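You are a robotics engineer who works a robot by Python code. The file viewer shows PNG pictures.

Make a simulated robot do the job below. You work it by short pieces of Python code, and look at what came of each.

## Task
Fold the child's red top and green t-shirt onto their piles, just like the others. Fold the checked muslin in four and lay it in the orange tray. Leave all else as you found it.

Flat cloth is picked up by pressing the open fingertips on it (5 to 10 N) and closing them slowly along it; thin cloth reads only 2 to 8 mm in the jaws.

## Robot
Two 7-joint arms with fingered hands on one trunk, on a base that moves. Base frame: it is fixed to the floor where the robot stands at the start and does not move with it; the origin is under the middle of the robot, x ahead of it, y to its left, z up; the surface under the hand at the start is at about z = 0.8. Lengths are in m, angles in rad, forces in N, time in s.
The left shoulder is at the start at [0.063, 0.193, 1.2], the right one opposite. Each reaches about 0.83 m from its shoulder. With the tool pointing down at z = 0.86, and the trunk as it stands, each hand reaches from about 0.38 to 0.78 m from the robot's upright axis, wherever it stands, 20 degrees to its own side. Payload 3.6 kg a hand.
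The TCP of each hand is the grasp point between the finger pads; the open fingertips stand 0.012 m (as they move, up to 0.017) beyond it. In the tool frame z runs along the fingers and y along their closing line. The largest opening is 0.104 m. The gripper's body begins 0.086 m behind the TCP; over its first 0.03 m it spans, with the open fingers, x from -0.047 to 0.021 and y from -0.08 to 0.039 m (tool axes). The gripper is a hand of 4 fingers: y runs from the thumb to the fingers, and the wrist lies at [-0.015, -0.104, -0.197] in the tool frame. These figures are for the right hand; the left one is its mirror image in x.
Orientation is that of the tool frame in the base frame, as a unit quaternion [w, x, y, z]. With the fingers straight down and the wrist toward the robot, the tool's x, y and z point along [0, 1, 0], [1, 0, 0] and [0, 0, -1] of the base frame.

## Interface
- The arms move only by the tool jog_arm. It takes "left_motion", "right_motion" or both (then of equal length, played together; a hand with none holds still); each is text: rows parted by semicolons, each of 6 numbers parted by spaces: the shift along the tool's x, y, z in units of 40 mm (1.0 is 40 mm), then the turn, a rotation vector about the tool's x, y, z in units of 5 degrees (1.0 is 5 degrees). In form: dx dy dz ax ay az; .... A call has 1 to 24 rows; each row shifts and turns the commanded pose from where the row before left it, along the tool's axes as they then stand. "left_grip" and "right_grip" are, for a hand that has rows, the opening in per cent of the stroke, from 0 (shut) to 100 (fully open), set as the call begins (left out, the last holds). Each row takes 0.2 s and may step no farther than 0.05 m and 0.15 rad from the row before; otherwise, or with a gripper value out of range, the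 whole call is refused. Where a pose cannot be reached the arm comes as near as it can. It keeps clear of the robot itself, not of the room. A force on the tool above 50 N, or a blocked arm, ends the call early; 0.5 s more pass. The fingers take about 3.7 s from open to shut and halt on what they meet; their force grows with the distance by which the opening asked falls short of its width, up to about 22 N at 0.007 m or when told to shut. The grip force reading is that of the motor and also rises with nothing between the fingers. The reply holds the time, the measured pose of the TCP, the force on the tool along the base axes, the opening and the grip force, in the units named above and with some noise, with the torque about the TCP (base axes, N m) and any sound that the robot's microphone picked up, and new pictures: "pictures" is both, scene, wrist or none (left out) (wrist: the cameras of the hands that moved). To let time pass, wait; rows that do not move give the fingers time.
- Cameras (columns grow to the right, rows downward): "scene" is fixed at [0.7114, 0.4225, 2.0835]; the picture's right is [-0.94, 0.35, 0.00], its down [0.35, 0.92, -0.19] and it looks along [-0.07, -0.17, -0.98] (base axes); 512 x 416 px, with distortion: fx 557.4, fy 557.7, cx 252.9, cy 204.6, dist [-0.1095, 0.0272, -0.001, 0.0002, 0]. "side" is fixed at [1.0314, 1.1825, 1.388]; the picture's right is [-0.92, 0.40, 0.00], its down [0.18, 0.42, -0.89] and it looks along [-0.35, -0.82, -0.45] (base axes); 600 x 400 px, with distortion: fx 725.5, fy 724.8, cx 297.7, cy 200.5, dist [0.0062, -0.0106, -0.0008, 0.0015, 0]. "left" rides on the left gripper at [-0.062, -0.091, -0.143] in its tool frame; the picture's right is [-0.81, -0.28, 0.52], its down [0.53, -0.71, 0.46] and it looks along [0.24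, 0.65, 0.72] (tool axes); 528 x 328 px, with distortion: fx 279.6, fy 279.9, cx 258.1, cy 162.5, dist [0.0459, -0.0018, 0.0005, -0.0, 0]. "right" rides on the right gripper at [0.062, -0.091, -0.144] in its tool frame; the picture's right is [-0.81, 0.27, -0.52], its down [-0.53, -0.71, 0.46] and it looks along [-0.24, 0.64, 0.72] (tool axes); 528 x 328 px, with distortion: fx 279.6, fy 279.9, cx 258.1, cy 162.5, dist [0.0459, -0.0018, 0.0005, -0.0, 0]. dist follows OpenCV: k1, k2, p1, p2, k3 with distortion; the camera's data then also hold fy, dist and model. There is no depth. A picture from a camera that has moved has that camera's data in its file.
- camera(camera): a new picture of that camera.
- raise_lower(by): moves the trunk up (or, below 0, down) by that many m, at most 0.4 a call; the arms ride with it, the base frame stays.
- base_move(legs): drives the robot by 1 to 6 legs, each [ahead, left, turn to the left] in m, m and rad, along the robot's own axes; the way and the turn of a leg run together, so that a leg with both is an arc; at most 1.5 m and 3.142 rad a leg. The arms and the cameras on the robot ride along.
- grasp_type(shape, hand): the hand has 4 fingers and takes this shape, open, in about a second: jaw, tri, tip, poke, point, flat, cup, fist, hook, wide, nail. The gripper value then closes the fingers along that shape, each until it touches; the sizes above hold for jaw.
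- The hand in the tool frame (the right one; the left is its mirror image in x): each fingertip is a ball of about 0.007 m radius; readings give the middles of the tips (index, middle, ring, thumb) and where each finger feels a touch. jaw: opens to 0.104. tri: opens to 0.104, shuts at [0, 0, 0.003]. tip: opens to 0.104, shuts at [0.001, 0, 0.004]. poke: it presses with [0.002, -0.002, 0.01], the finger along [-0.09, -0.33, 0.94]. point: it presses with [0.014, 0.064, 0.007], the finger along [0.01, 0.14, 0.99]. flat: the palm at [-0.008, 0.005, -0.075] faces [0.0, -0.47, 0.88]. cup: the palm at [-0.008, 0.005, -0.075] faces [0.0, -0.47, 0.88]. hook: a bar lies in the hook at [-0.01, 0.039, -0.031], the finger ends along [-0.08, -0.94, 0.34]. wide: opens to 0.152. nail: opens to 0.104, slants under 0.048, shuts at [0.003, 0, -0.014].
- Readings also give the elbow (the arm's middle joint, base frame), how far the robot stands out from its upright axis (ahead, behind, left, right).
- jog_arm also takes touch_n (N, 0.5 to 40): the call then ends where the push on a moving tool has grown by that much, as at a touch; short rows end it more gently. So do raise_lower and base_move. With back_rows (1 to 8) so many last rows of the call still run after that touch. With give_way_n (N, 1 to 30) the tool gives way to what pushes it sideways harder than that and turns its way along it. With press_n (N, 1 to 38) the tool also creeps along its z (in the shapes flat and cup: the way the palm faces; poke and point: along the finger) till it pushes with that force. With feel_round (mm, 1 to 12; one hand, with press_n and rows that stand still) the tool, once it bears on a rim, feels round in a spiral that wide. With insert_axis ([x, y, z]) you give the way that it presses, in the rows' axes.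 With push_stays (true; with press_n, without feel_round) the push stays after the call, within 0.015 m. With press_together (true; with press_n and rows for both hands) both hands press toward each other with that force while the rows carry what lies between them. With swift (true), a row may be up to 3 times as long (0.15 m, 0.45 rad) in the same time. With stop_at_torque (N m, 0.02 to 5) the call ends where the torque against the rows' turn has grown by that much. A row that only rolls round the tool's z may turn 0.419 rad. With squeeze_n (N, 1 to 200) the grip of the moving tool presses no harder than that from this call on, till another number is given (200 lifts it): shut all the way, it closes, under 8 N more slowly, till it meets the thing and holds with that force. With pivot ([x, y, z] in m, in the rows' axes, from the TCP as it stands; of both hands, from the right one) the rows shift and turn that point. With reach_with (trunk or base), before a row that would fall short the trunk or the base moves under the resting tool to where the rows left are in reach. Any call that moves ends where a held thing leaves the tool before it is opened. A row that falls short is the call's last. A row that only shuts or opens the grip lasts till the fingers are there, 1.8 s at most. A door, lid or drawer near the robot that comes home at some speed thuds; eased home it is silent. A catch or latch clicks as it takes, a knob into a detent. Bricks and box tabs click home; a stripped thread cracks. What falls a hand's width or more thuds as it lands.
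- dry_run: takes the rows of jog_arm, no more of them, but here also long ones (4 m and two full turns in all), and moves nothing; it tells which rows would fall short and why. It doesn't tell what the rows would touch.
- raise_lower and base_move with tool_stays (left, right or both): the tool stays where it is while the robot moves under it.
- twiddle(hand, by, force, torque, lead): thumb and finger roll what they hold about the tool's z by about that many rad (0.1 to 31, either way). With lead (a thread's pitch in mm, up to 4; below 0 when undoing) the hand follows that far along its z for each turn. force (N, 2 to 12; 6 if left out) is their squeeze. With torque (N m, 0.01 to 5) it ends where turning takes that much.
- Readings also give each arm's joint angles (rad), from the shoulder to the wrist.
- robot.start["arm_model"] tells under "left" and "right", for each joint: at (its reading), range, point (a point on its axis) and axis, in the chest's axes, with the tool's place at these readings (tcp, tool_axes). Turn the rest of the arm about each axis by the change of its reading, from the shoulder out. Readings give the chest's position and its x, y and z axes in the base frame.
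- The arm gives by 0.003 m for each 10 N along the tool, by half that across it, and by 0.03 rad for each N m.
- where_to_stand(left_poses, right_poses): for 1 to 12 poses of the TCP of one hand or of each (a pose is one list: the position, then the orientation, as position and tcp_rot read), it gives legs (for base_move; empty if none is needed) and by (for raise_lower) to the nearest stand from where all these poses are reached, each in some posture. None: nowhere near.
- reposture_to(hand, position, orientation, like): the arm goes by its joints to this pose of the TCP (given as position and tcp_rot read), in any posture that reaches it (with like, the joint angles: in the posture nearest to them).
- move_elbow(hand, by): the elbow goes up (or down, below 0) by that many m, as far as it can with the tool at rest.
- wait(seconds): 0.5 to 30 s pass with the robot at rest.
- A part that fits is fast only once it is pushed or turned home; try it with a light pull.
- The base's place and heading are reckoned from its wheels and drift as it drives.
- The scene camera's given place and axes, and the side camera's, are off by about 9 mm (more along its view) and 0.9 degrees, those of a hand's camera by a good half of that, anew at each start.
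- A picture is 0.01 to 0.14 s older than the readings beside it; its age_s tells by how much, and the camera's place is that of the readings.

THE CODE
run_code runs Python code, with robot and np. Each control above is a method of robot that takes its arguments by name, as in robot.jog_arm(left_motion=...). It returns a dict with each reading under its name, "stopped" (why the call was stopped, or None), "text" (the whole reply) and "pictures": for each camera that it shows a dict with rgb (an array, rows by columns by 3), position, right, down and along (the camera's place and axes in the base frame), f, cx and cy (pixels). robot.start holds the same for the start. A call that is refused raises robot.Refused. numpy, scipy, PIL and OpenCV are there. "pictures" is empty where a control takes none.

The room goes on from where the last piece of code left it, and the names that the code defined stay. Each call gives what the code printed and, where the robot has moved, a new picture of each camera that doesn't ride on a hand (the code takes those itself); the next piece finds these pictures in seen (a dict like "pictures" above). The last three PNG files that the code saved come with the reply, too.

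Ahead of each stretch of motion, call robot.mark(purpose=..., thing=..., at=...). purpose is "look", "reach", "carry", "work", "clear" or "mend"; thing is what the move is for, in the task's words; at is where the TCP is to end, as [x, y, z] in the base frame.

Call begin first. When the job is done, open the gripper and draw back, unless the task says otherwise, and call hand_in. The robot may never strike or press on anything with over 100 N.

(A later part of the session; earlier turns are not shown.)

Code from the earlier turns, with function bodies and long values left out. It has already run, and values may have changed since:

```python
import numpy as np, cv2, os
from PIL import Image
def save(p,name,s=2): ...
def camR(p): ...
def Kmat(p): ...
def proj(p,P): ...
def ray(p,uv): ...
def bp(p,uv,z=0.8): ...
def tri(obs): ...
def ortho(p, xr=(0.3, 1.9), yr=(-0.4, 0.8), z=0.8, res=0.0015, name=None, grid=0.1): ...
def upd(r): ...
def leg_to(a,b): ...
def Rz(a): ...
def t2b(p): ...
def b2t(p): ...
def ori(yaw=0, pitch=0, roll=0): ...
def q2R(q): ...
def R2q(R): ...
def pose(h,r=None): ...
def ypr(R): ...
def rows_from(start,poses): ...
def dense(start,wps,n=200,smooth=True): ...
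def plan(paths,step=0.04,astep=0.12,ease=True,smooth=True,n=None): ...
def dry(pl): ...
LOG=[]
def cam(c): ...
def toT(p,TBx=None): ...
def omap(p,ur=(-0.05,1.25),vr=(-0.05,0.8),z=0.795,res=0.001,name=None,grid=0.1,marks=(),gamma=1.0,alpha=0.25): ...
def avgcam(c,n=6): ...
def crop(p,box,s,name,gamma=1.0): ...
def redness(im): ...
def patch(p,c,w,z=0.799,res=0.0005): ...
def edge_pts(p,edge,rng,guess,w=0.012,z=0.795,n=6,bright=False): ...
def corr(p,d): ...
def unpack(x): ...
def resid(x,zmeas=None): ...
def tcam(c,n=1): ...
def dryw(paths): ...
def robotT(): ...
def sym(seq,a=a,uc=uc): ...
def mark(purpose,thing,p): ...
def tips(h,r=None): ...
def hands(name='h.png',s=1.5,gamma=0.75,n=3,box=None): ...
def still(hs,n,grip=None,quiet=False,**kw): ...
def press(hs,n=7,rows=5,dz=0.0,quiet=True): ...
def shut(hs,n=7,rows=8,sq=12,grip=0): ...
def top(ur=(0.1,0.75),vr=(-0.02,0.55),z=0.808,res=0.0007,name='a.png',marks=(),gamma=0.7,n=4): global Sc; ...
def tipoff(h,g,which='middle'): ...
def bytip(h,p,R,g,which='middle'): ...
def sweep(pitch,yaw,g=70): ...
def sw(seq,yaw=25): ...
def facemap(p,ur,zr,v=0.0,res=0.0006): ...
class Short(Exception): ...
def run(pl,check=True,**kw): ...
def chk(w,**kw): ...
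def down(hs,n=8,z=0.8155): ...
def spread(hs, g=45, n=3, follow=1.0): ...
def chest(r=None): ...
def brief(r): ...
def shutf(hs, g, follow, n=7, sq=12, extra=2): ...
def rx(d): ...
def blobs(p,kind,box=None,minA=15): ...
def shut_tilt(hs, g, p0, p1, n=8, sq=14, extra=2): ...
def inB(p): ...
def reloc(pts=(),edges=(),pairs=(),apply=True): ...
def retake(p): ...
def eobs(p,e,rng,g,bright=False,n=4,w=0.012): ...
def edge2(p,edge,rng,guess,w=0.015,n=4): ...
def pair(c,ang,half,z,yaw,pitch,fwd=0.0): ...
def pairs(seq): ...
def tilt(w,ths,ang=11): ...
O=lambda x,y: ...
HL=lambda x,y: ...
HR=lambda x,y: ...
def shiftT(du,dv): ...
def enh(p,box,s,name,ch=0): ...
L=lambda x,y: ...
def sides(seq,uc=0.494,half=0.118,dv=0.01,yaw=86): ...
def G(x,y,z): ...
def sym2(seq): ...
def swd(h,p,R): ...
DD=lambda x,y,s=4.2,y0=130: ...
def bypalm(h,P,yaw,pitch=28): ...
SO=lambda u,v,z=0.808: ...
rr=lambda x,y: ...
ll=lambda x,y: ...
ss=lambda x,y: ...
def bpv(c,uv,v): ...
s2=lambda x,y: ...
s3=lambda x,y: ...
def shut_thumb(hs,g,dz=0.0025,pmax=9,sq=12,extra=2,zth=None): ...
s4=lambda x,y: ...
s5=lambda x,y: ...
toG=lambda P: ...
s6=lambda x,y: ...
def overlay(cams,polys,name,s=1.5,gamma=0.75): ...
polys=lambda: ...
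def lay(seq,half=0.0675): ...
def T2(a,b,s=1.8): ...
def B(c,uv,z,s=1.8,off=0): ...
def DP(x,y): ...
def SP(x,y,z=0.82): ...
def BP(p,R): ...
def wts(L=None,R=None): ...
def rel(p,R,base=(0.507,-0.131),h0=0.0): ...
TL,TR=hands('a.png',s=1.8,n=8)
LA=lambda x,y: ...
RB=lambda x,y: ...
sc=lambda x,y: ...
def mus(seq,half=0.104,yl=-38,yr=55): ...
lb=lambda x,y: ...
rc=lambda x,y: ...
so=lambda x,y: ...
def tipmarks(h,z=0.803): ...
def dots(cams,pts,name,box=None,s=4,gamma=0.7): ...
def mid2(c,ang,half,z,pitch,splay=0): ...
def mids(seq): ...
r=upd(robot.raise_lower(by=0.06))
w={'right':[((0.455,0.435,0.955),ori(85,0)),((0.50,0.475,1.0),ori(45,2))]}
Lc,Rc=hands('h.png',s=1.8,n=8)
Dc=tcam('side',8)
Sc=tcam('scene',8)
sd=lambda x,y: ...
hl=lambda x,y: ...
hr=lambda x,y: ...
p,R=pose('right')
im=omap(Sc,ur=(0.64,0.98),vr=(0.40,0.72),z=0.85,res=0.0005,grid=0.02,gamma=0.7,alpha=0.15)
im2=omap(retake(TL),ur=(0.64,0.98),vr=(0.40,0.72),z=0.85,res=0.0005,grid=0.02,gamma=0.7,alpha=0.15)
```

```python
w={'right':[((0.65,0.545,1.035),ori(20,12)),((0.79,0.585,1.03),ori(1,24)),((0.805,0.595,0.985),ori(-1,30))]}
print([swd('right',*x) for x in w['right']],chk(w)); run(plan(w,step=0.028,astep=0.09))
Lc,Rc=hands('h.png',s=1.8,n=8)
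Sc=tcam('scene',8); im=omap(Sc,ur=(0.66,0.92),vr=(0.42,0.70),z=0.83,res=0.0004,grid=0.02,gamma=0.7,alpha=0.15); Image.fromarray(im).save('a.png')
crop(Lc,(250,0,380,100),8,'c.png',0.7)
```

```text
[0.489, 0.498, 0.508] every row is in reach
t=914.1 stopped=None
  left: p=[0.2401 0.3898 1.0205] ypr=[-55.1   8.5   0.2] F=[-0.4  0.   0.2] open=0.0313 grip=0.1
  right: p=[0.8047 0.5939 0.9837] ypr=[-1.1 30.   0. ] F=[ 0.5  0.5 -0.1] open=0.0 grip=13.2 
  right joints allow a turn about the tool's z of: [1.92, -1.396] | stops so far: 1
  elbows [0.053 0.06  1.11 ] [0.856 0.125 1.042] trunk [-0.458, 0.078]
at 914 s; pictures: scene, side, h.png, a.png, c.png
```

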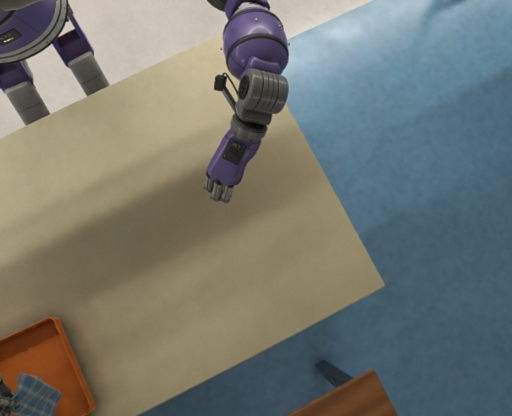

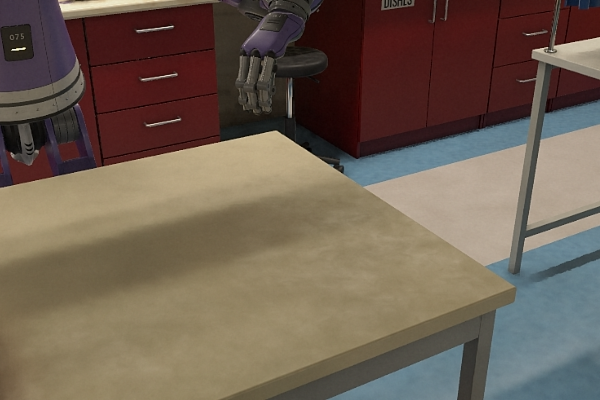

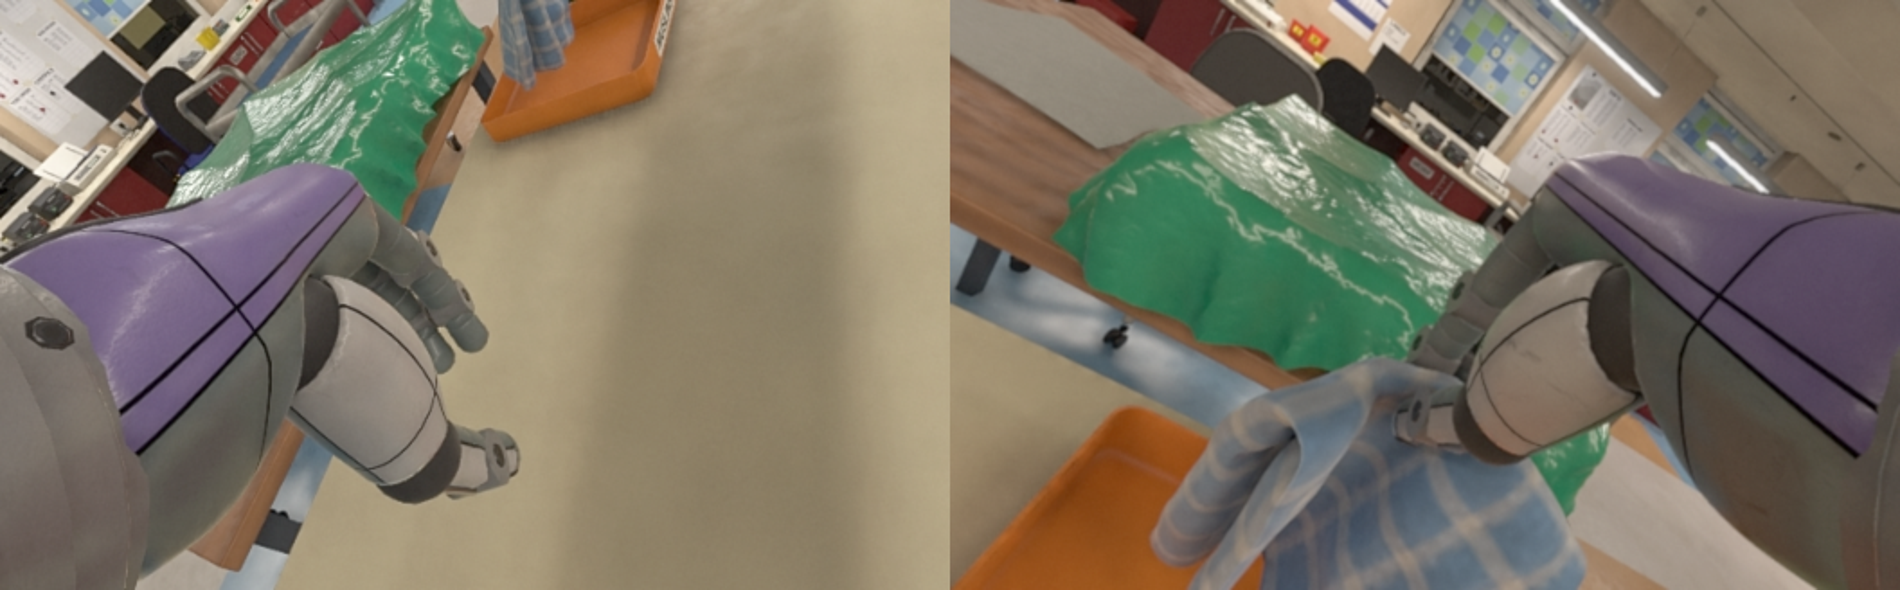

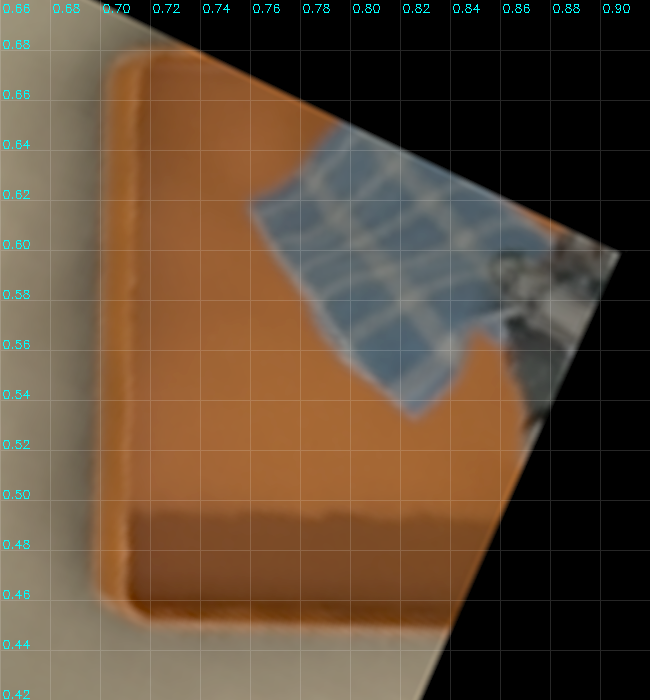

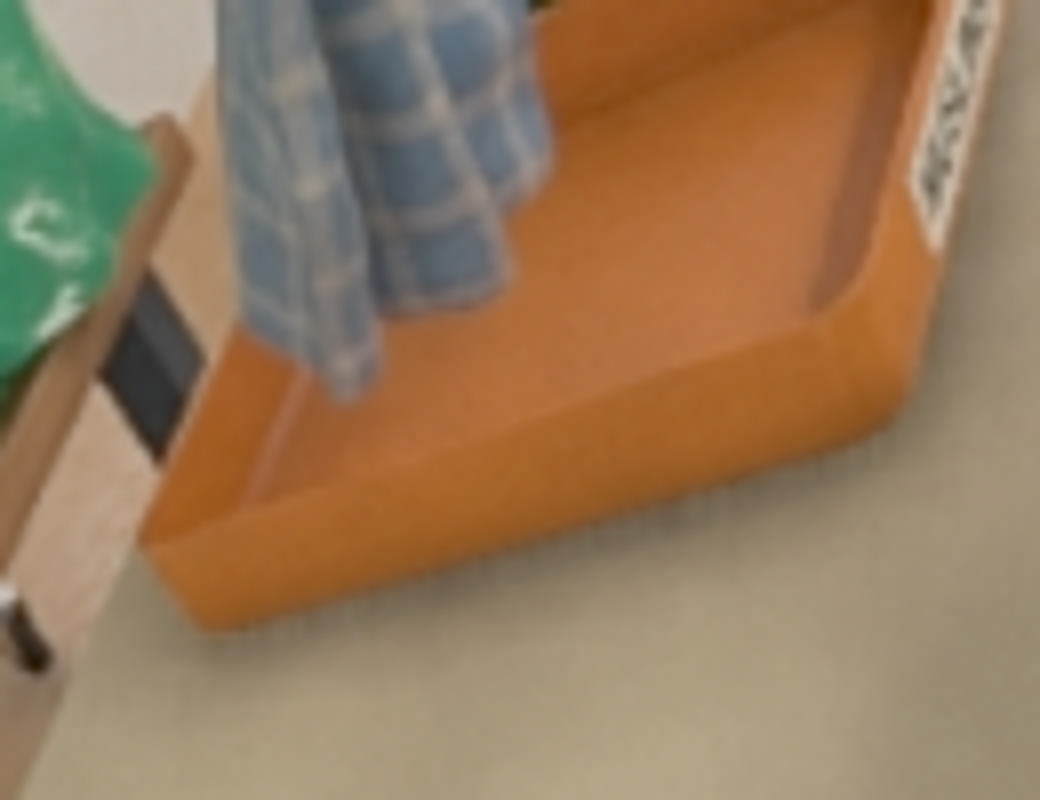

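```python
lc=lambda x,y:(Lc,np.array([(x+0.5)/8+250-0.5,(y+0.5)/8-0.5]))
hr=lambda x,y:(Rc,np.array([(x-950.4+0.5)/1.8-0.5,(y+0.5)/1.8-0.5]))
s3=lambda u,v:(Sc,proj(Sc,np.array([[u,v,0.83]]))[0])
for nm,o in dict(Ffold=[lc(345,400),s3(0.759,0.618)],Ffold2=[lc(345,400),hr(1165,560)],Tfold=[lc(503,292),hr(1188,600)],Fmid=[lc(248,335),s3(0.797,0.651)]).items():
    X,e=tri(o); print(nm,np.round(X,3),np.round(e,4))
for z in (0.83,0.84,0.85): print(z,np.round(bp(*lc(503,292),z),3),np.round(bp(*lc(548,172),z),3))
print('rim corners',[np.round(bp(*lc(*q),0.85),3) for q in [(140,543),(858,300)]])
```

```text
Ffold [0.756 0.618 0.839] [0.0002 0.0002]
Ffold2 [0.77  0.622 0.829] [0.0042 0.0042]
Tfold [0.784 0.582 0.843] [0.0109 0.0109]
Fmid [0.786 0.652 0.855] [0.0016 0.0016]
0.83 [0.798 0.579 0.83 ] [0.858 0.578 0.83 ]
0.84 [0.779 0.57  0.84 ] [0.837 0.569 0.84 ]
0.85 [0.76 0.56 0.85] [0.816 0.56  0.85 ]
rim corners [array([0.7  , 0.668, 0.85 ]), array([0.693, 0.45 , 0.85 ])]
at 914 s; pictures: none, as the robot has not moved
```

```python
def tr(seq): return {'right':[((0.805,v,z),ori(-1,p)) for v,z,p in seq]}
w=tr([(0.63,1.002,32),(0.666,0.992,34),(0.668,0.948,34),(0.63,0.937,35),(0.588,0.91,35)])
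print([swd('right',*x) for x in w['right']],chk(w,step=0.02)); run(plan(w,step=0.016))
Lc,Rc=hands('h.png',s=1.8,n=8)
Sc=tcam('scene',8); im=omap(Sc,ur=(0.66,0.92),vr=(0.42,0.70),z=0.815,res=0.0004,grid=0.02,gamma=0.7,alpha=0.15); Image.fromarray(im).save('a.png')
crop(Lc,(250,0,380,100),8,'c.png',0.7)
```

```text
[0.535, 0.569, 0.583, 0.551, 0.523] every row is in reach
t=917.7 stopped=None
  left: p=[0.2402 0.3897 1.0204] ypr=[-55.1   8.5   0.2] F=[-0.3 -0.   0.1] open=0.0313 grip=0.0
  right: p=[0.8052 0.5886 0.91  ] ypr=[-1.1 35.   0.3] F=[ 0.6  0.2 -0.3] open=0.0 grip=13.1 
  right joints allow a turn about the tool's z of: [2.094, -0.349] | stops so far: 1
  elbows [0.053 0.06  1.11 ] [0.832 0.101 1.004] trunk [-0.458, 0.078]
at 918 s; pictures: scene, side, h.png, a.png, c.png
```

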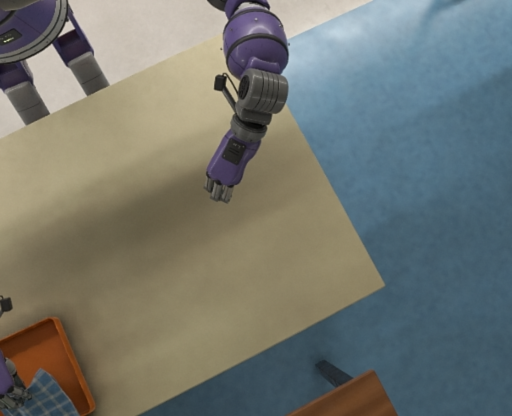

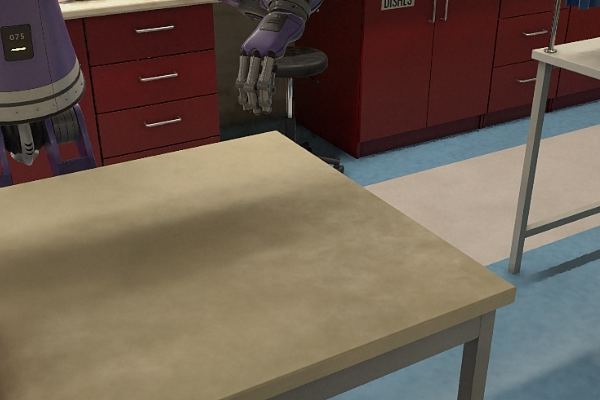

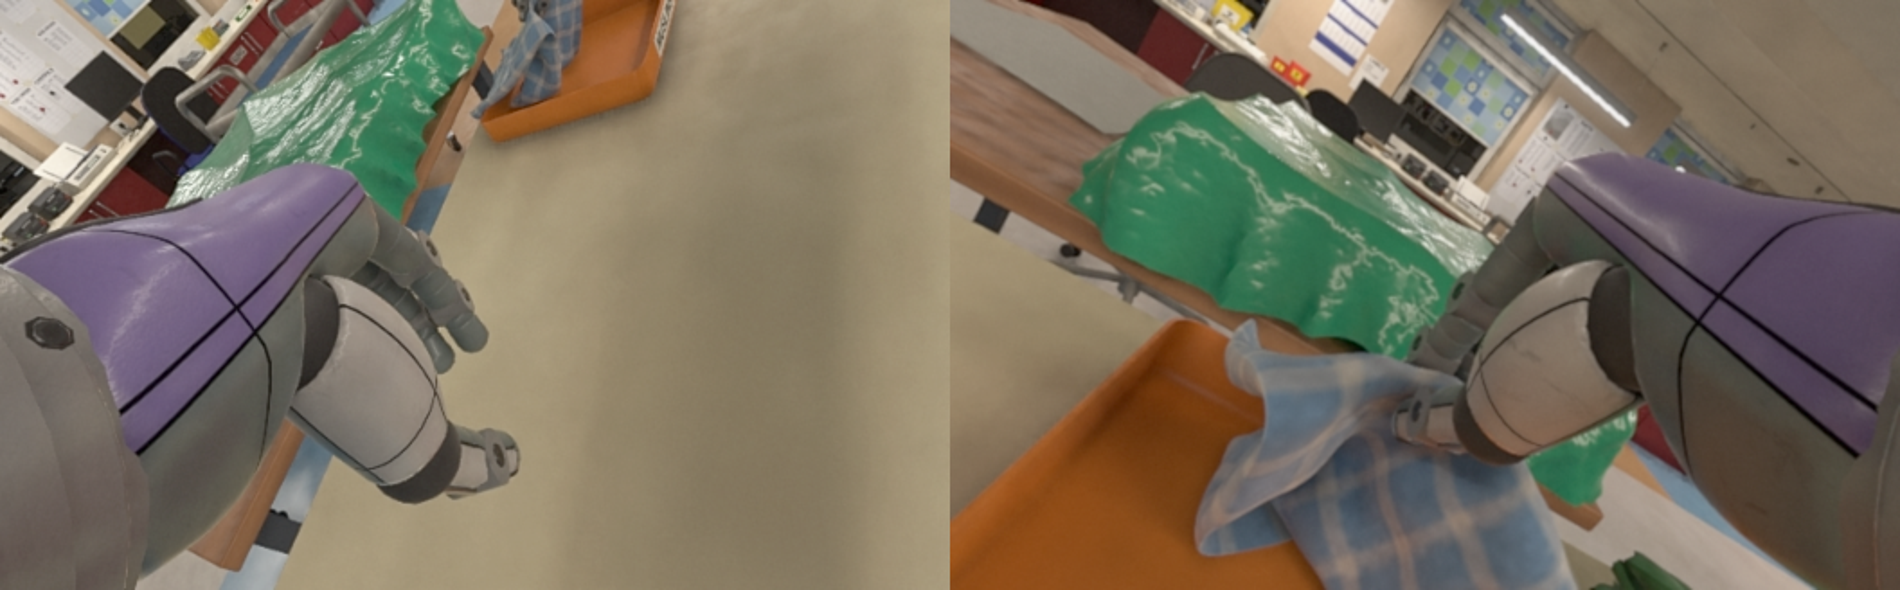

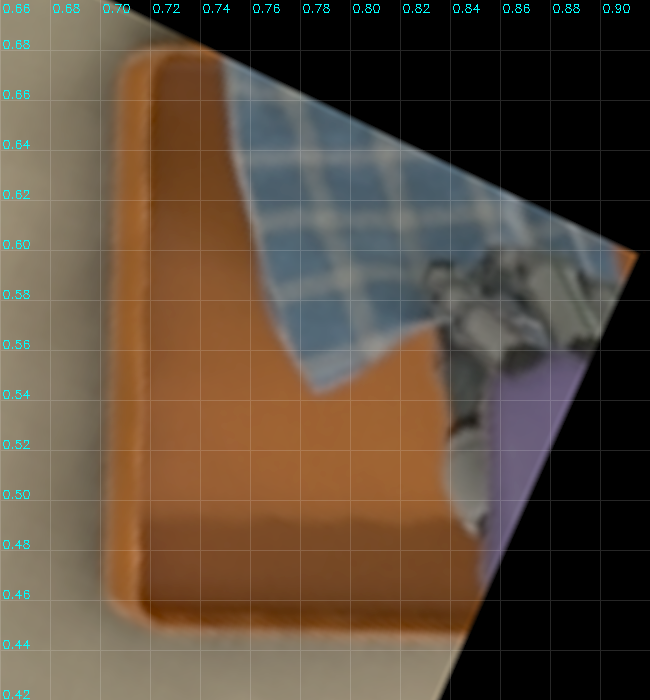

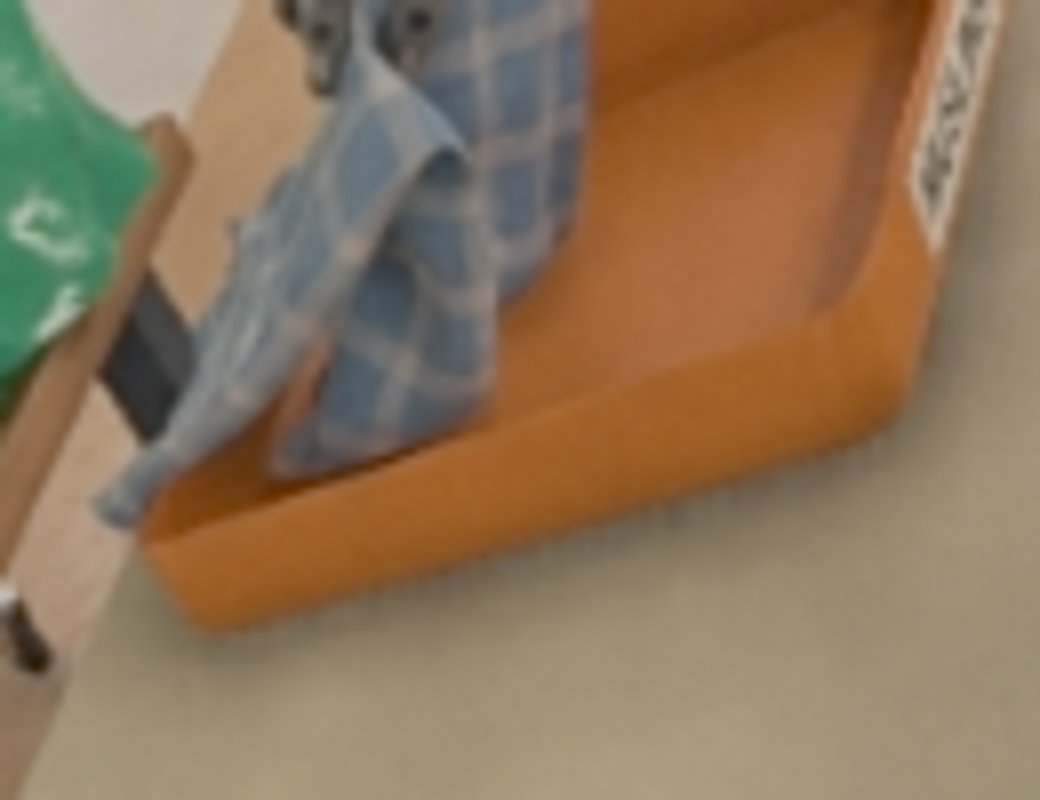

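```python
w=tr([(0.552,0.882,35),(0.526,0.858,35)])
print(chk(w,step=0.02)); r=run(plan(w,step=0.012),touch_n=5)
Lc,Rc=hands('h.png',s=1.8,n=8)
Sc=tcam('scene',8); im=omap(Sc,ur=(0.66,0.92),vr=(0.42,0.70),z=0.815,res=0.0004,grid=0.02,gamma=0.7,alpha=0.15); Image.fromarray(im).save('a.png')
crop(Lc,(250,0,380,100),8,'c.png',0.7)
```

```text
every row is in reach
t=921.8 stopped=None
  left: p=[0.2401 0.3897 1.0204] ypr=[-55.    8.5   0.2] F=[-0.3 -0.1  0.1] open=0.0313 grip=0.1
  right: p=[0.805  0.5259 0.8587] ypr=[-0.7 35.1 -0.5] F=[ 0.8  0.2 -0.3] open=0.0 grip=13.0 
  right joints allow a turn about the tool's z of: [1.047, -0.524] | stops so far: 1
  elbows [0.053 0.06  1.11 ] [0.833 0.038 0.968] trunk [-0.458, 0.078]
at 922 s; pictures: scene, side, h.png, a.png, c.png
```

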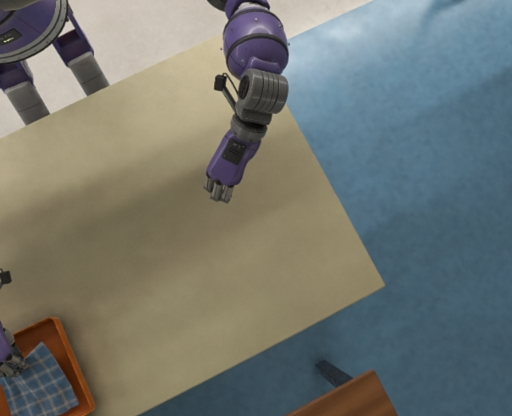

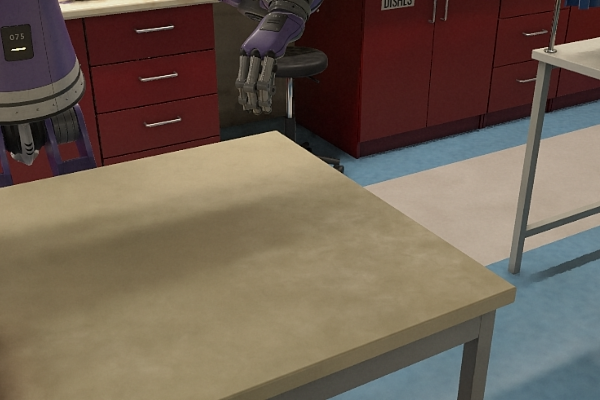

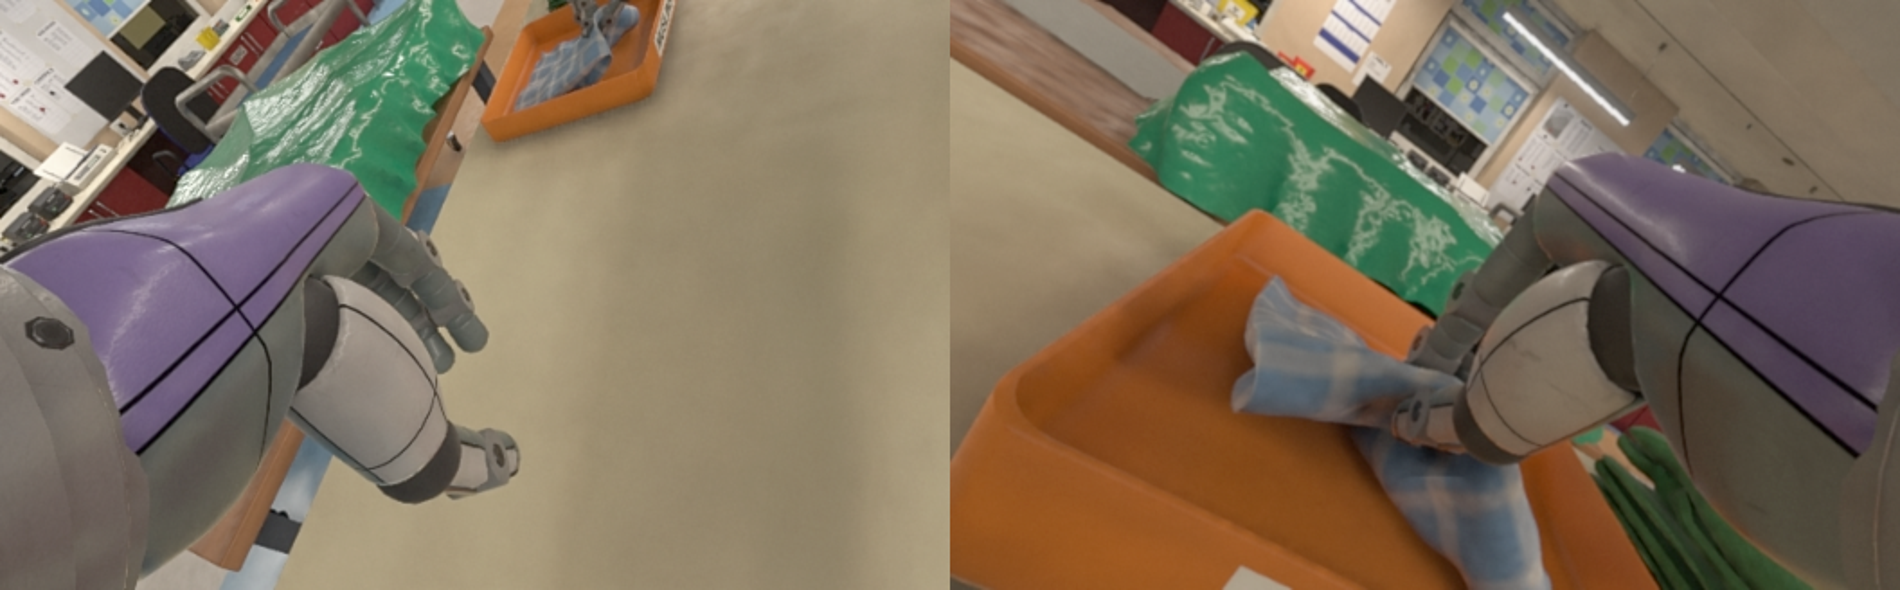

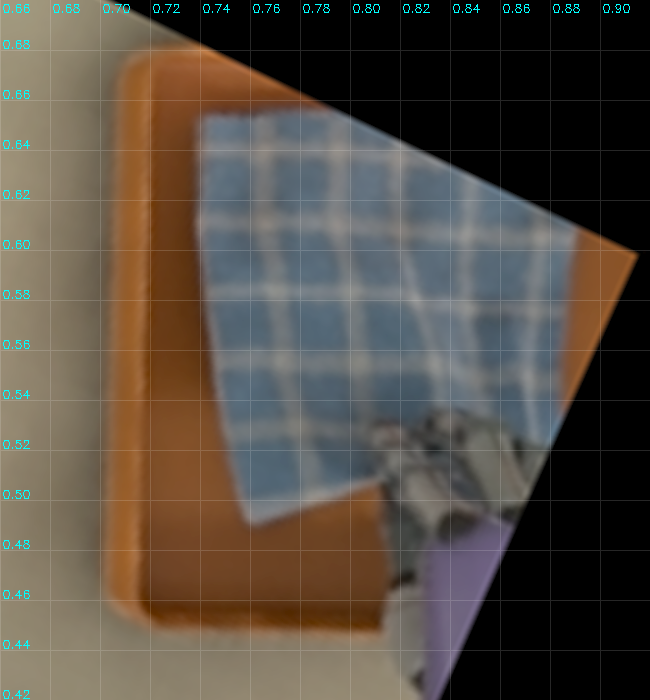

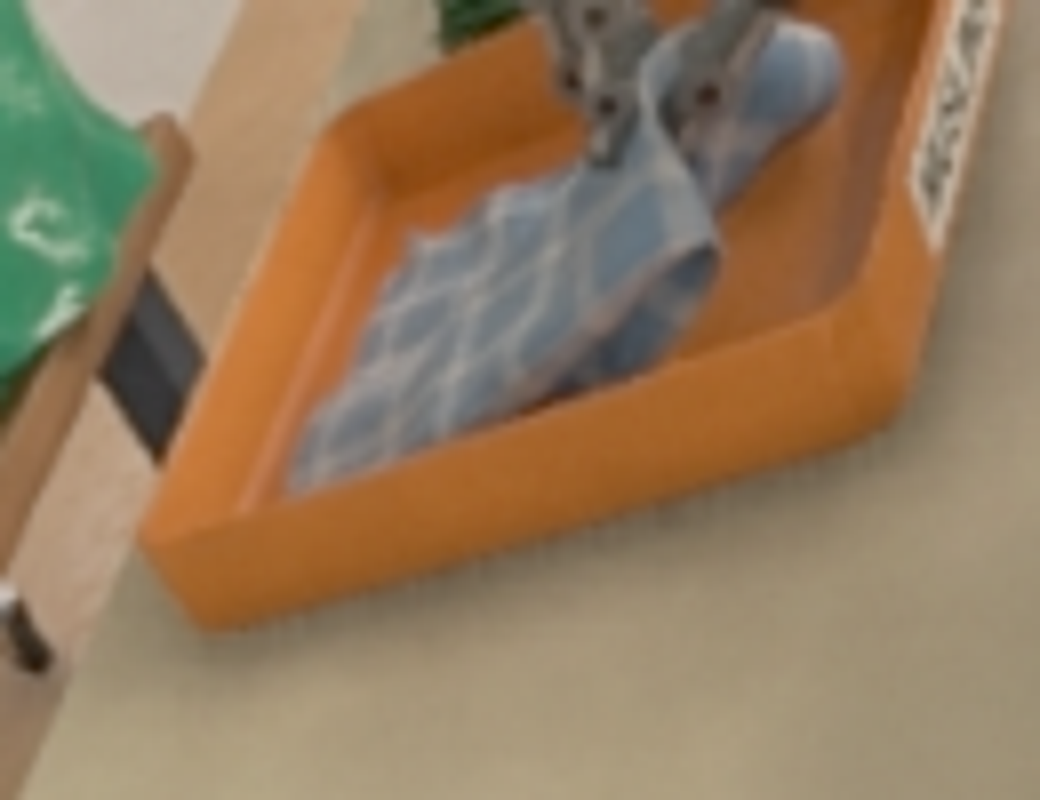

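```python
w=tr([(0.518,0.836,27)])
print(chk(w,step=0.02)); r=run(plan(w,step=0.01),touch_n=5)
mark('clear','checked muslin',(0.83,0.50,1.0))
p,R=pose('right')
pl={'right':[(p+R.apply([0,0.006,-0.008])*i/6,R) for i in range(1,7)]}
run(pl,grip={'right':34})
La,Ra=hands('b.png',s=1.8,n=4); crop(La,(250,0,380,100),8,'c.png',0.7); print(tips('right'))
```

```text
every row is in reach
t=923.5 stopped=None
  left: p=[0.2401 0.3898 1.0204] ypr=[-55.1   8.5   0.2] F=[-0.3 -0.   0.1] open=0.0313 grip=0.1
  right: p=[0.8046 0.5176 0.835 ] ypr=[-1.3 26.8 -0. ] F=[0.5 0.4 0.2] open=0.0 grip=12.8 
  right joints allow a turn about the tool's z of: [2.443, -0.349] | stops so far: 1
  elbows [0.053 0.06  1.11 ] [0.844 0.047 0.978] trunk [-0.458, 0.078]
t=924.9 stopped=None
  left: p=[0.2401 0.3897 1.0203] ypr=[-55.    8.5   0.2] F=[-0.2  0.1  0.2] open=0.0313 grip=0.0
  right: p=[0.8045 0.5201 0.8455] ypr=[-1.3 26.8 -0. ] F=[ 0.4  0.3 -0.3] open=0.0356 grip=0.1 
  right joints allow a turn about the tool's z of: [2.618, -0.349] | stops so far: 1
  elbows [0.053 0.06  1.11 ] [0.846 0.05  0.98 ] trunk [-0.458, 0.078]
[[0.7993 0.5448 0.8538]
 [0.8162 0.5439 0.8534]
 [0.8325 0.5421 0.8575]
 [0.8042 0.4989 0.8318]]
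at 925 s; pictures: scene, side, b.png, c.png
```

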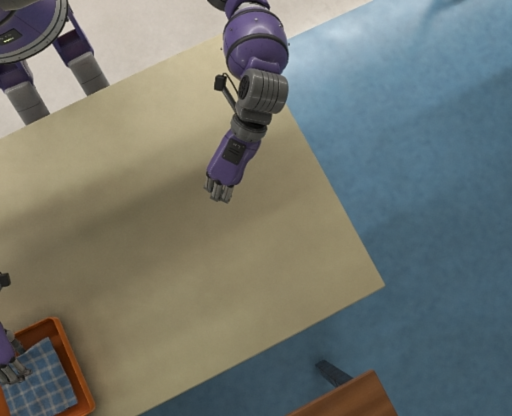

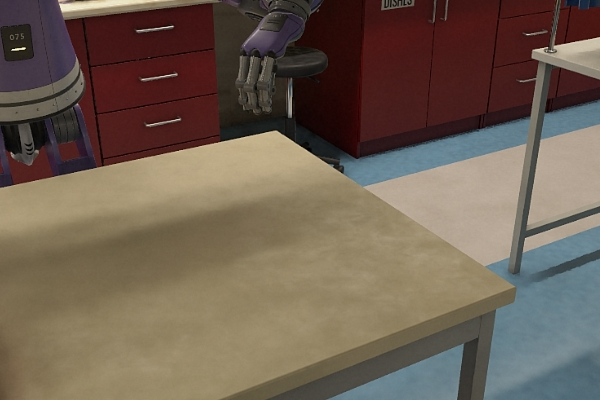

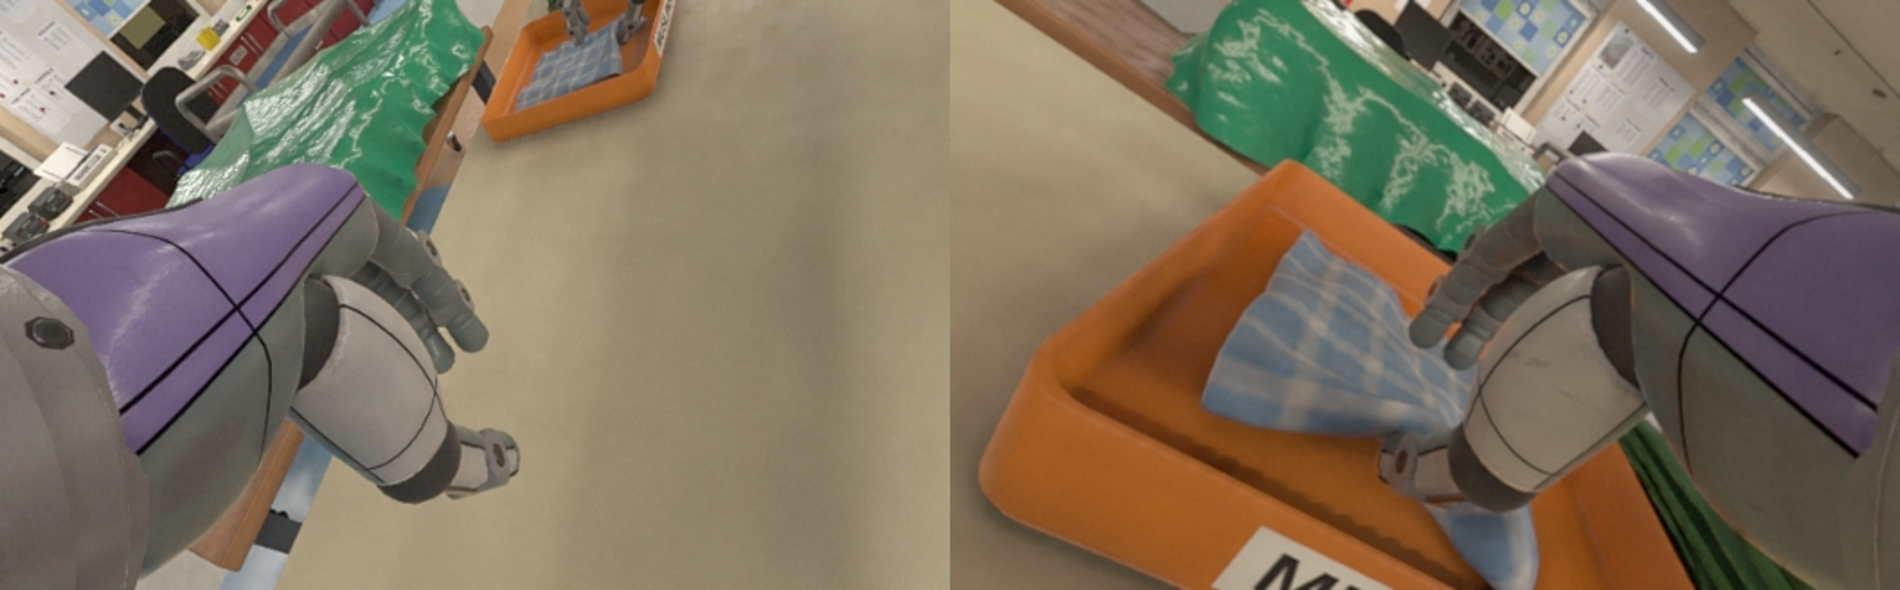

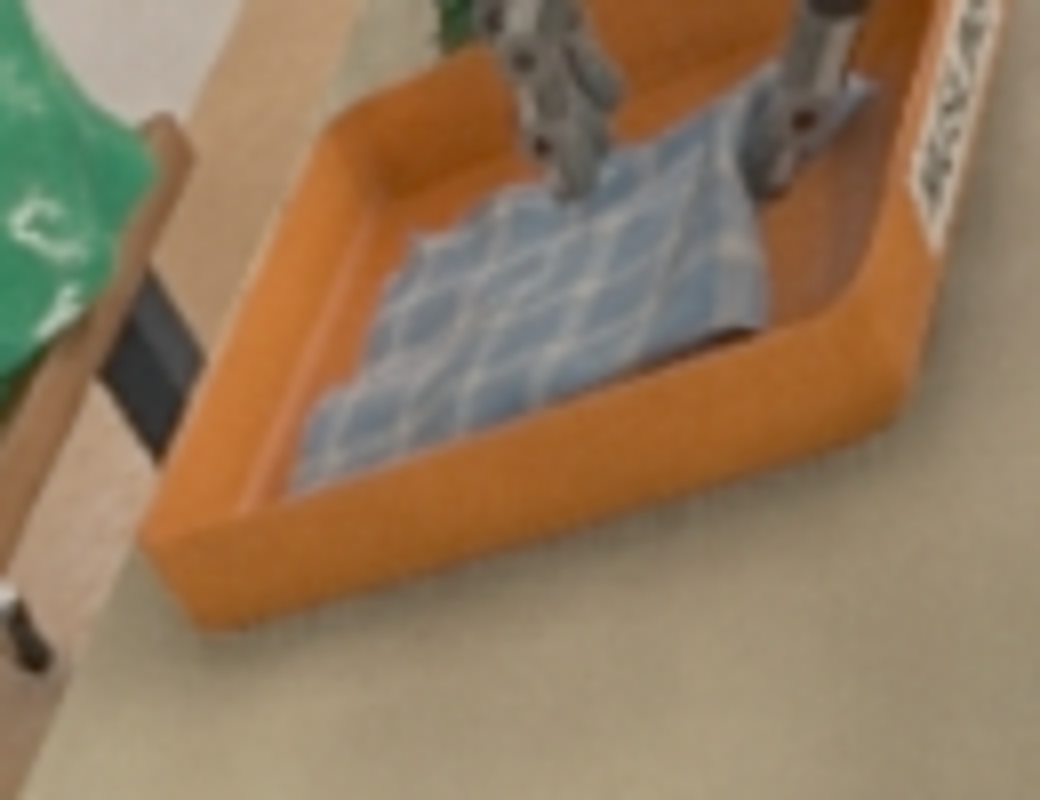

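```python
p,R=pose('right')
w={'right':[(p+[0,-0.012,0.02],ori(-1,25)),(p+[0.01,-0.018,0.06],ori(3,18)),((0.895,0.51,0.975),ori(22,2))]}
print(chk(w)); run(plan(w,step=0.025))
Lc,Rc=hands('h.png',s=1.8,n=12)
Sc=tcam('scene',12); im=omap(Sc,ur=(0.68,0.96),vr=(0.43,0.70),z=0.815,res=0.0004,grid=0.02,gamma=0.7,alpha=0.15)
im2=omap(Rc,ur=(0.68,0.96),vr=(0.43,0.70),z=0.815,res=0.0004,grid=0.02,gamma=0.7,alpha=0.15); Image.fromarray(np.concatenate([im,im2],1)).save('a.png')
crop(Rc,(0,60,290,328),5,'c.png',0.7)
```

```text
every row is in reach
t=927.2 stopped=None
  left: p=[0.24   0.3897 1.0203] ypr=[-55.    8.4   0.1] F=[-0.2  0.1  0.2] open=0.0313 grip=0.1
  right: p=[0.8955 0.5099 0.9741] ypr=[22.1  2.3  0.1] F=[0.3 1.1 0.3] open=0.0356 grip=0.0 
  right joints allow a turn about the tool's z of: [2.094, -0.524] | stops so far: 1
  elbows [0.053 0.06  1.11 ] [0.908 0.132 1.111] trunk [-0.458, 0.078]
at 927 s; pictures: scene, side, h.png, a.png, c.png
```

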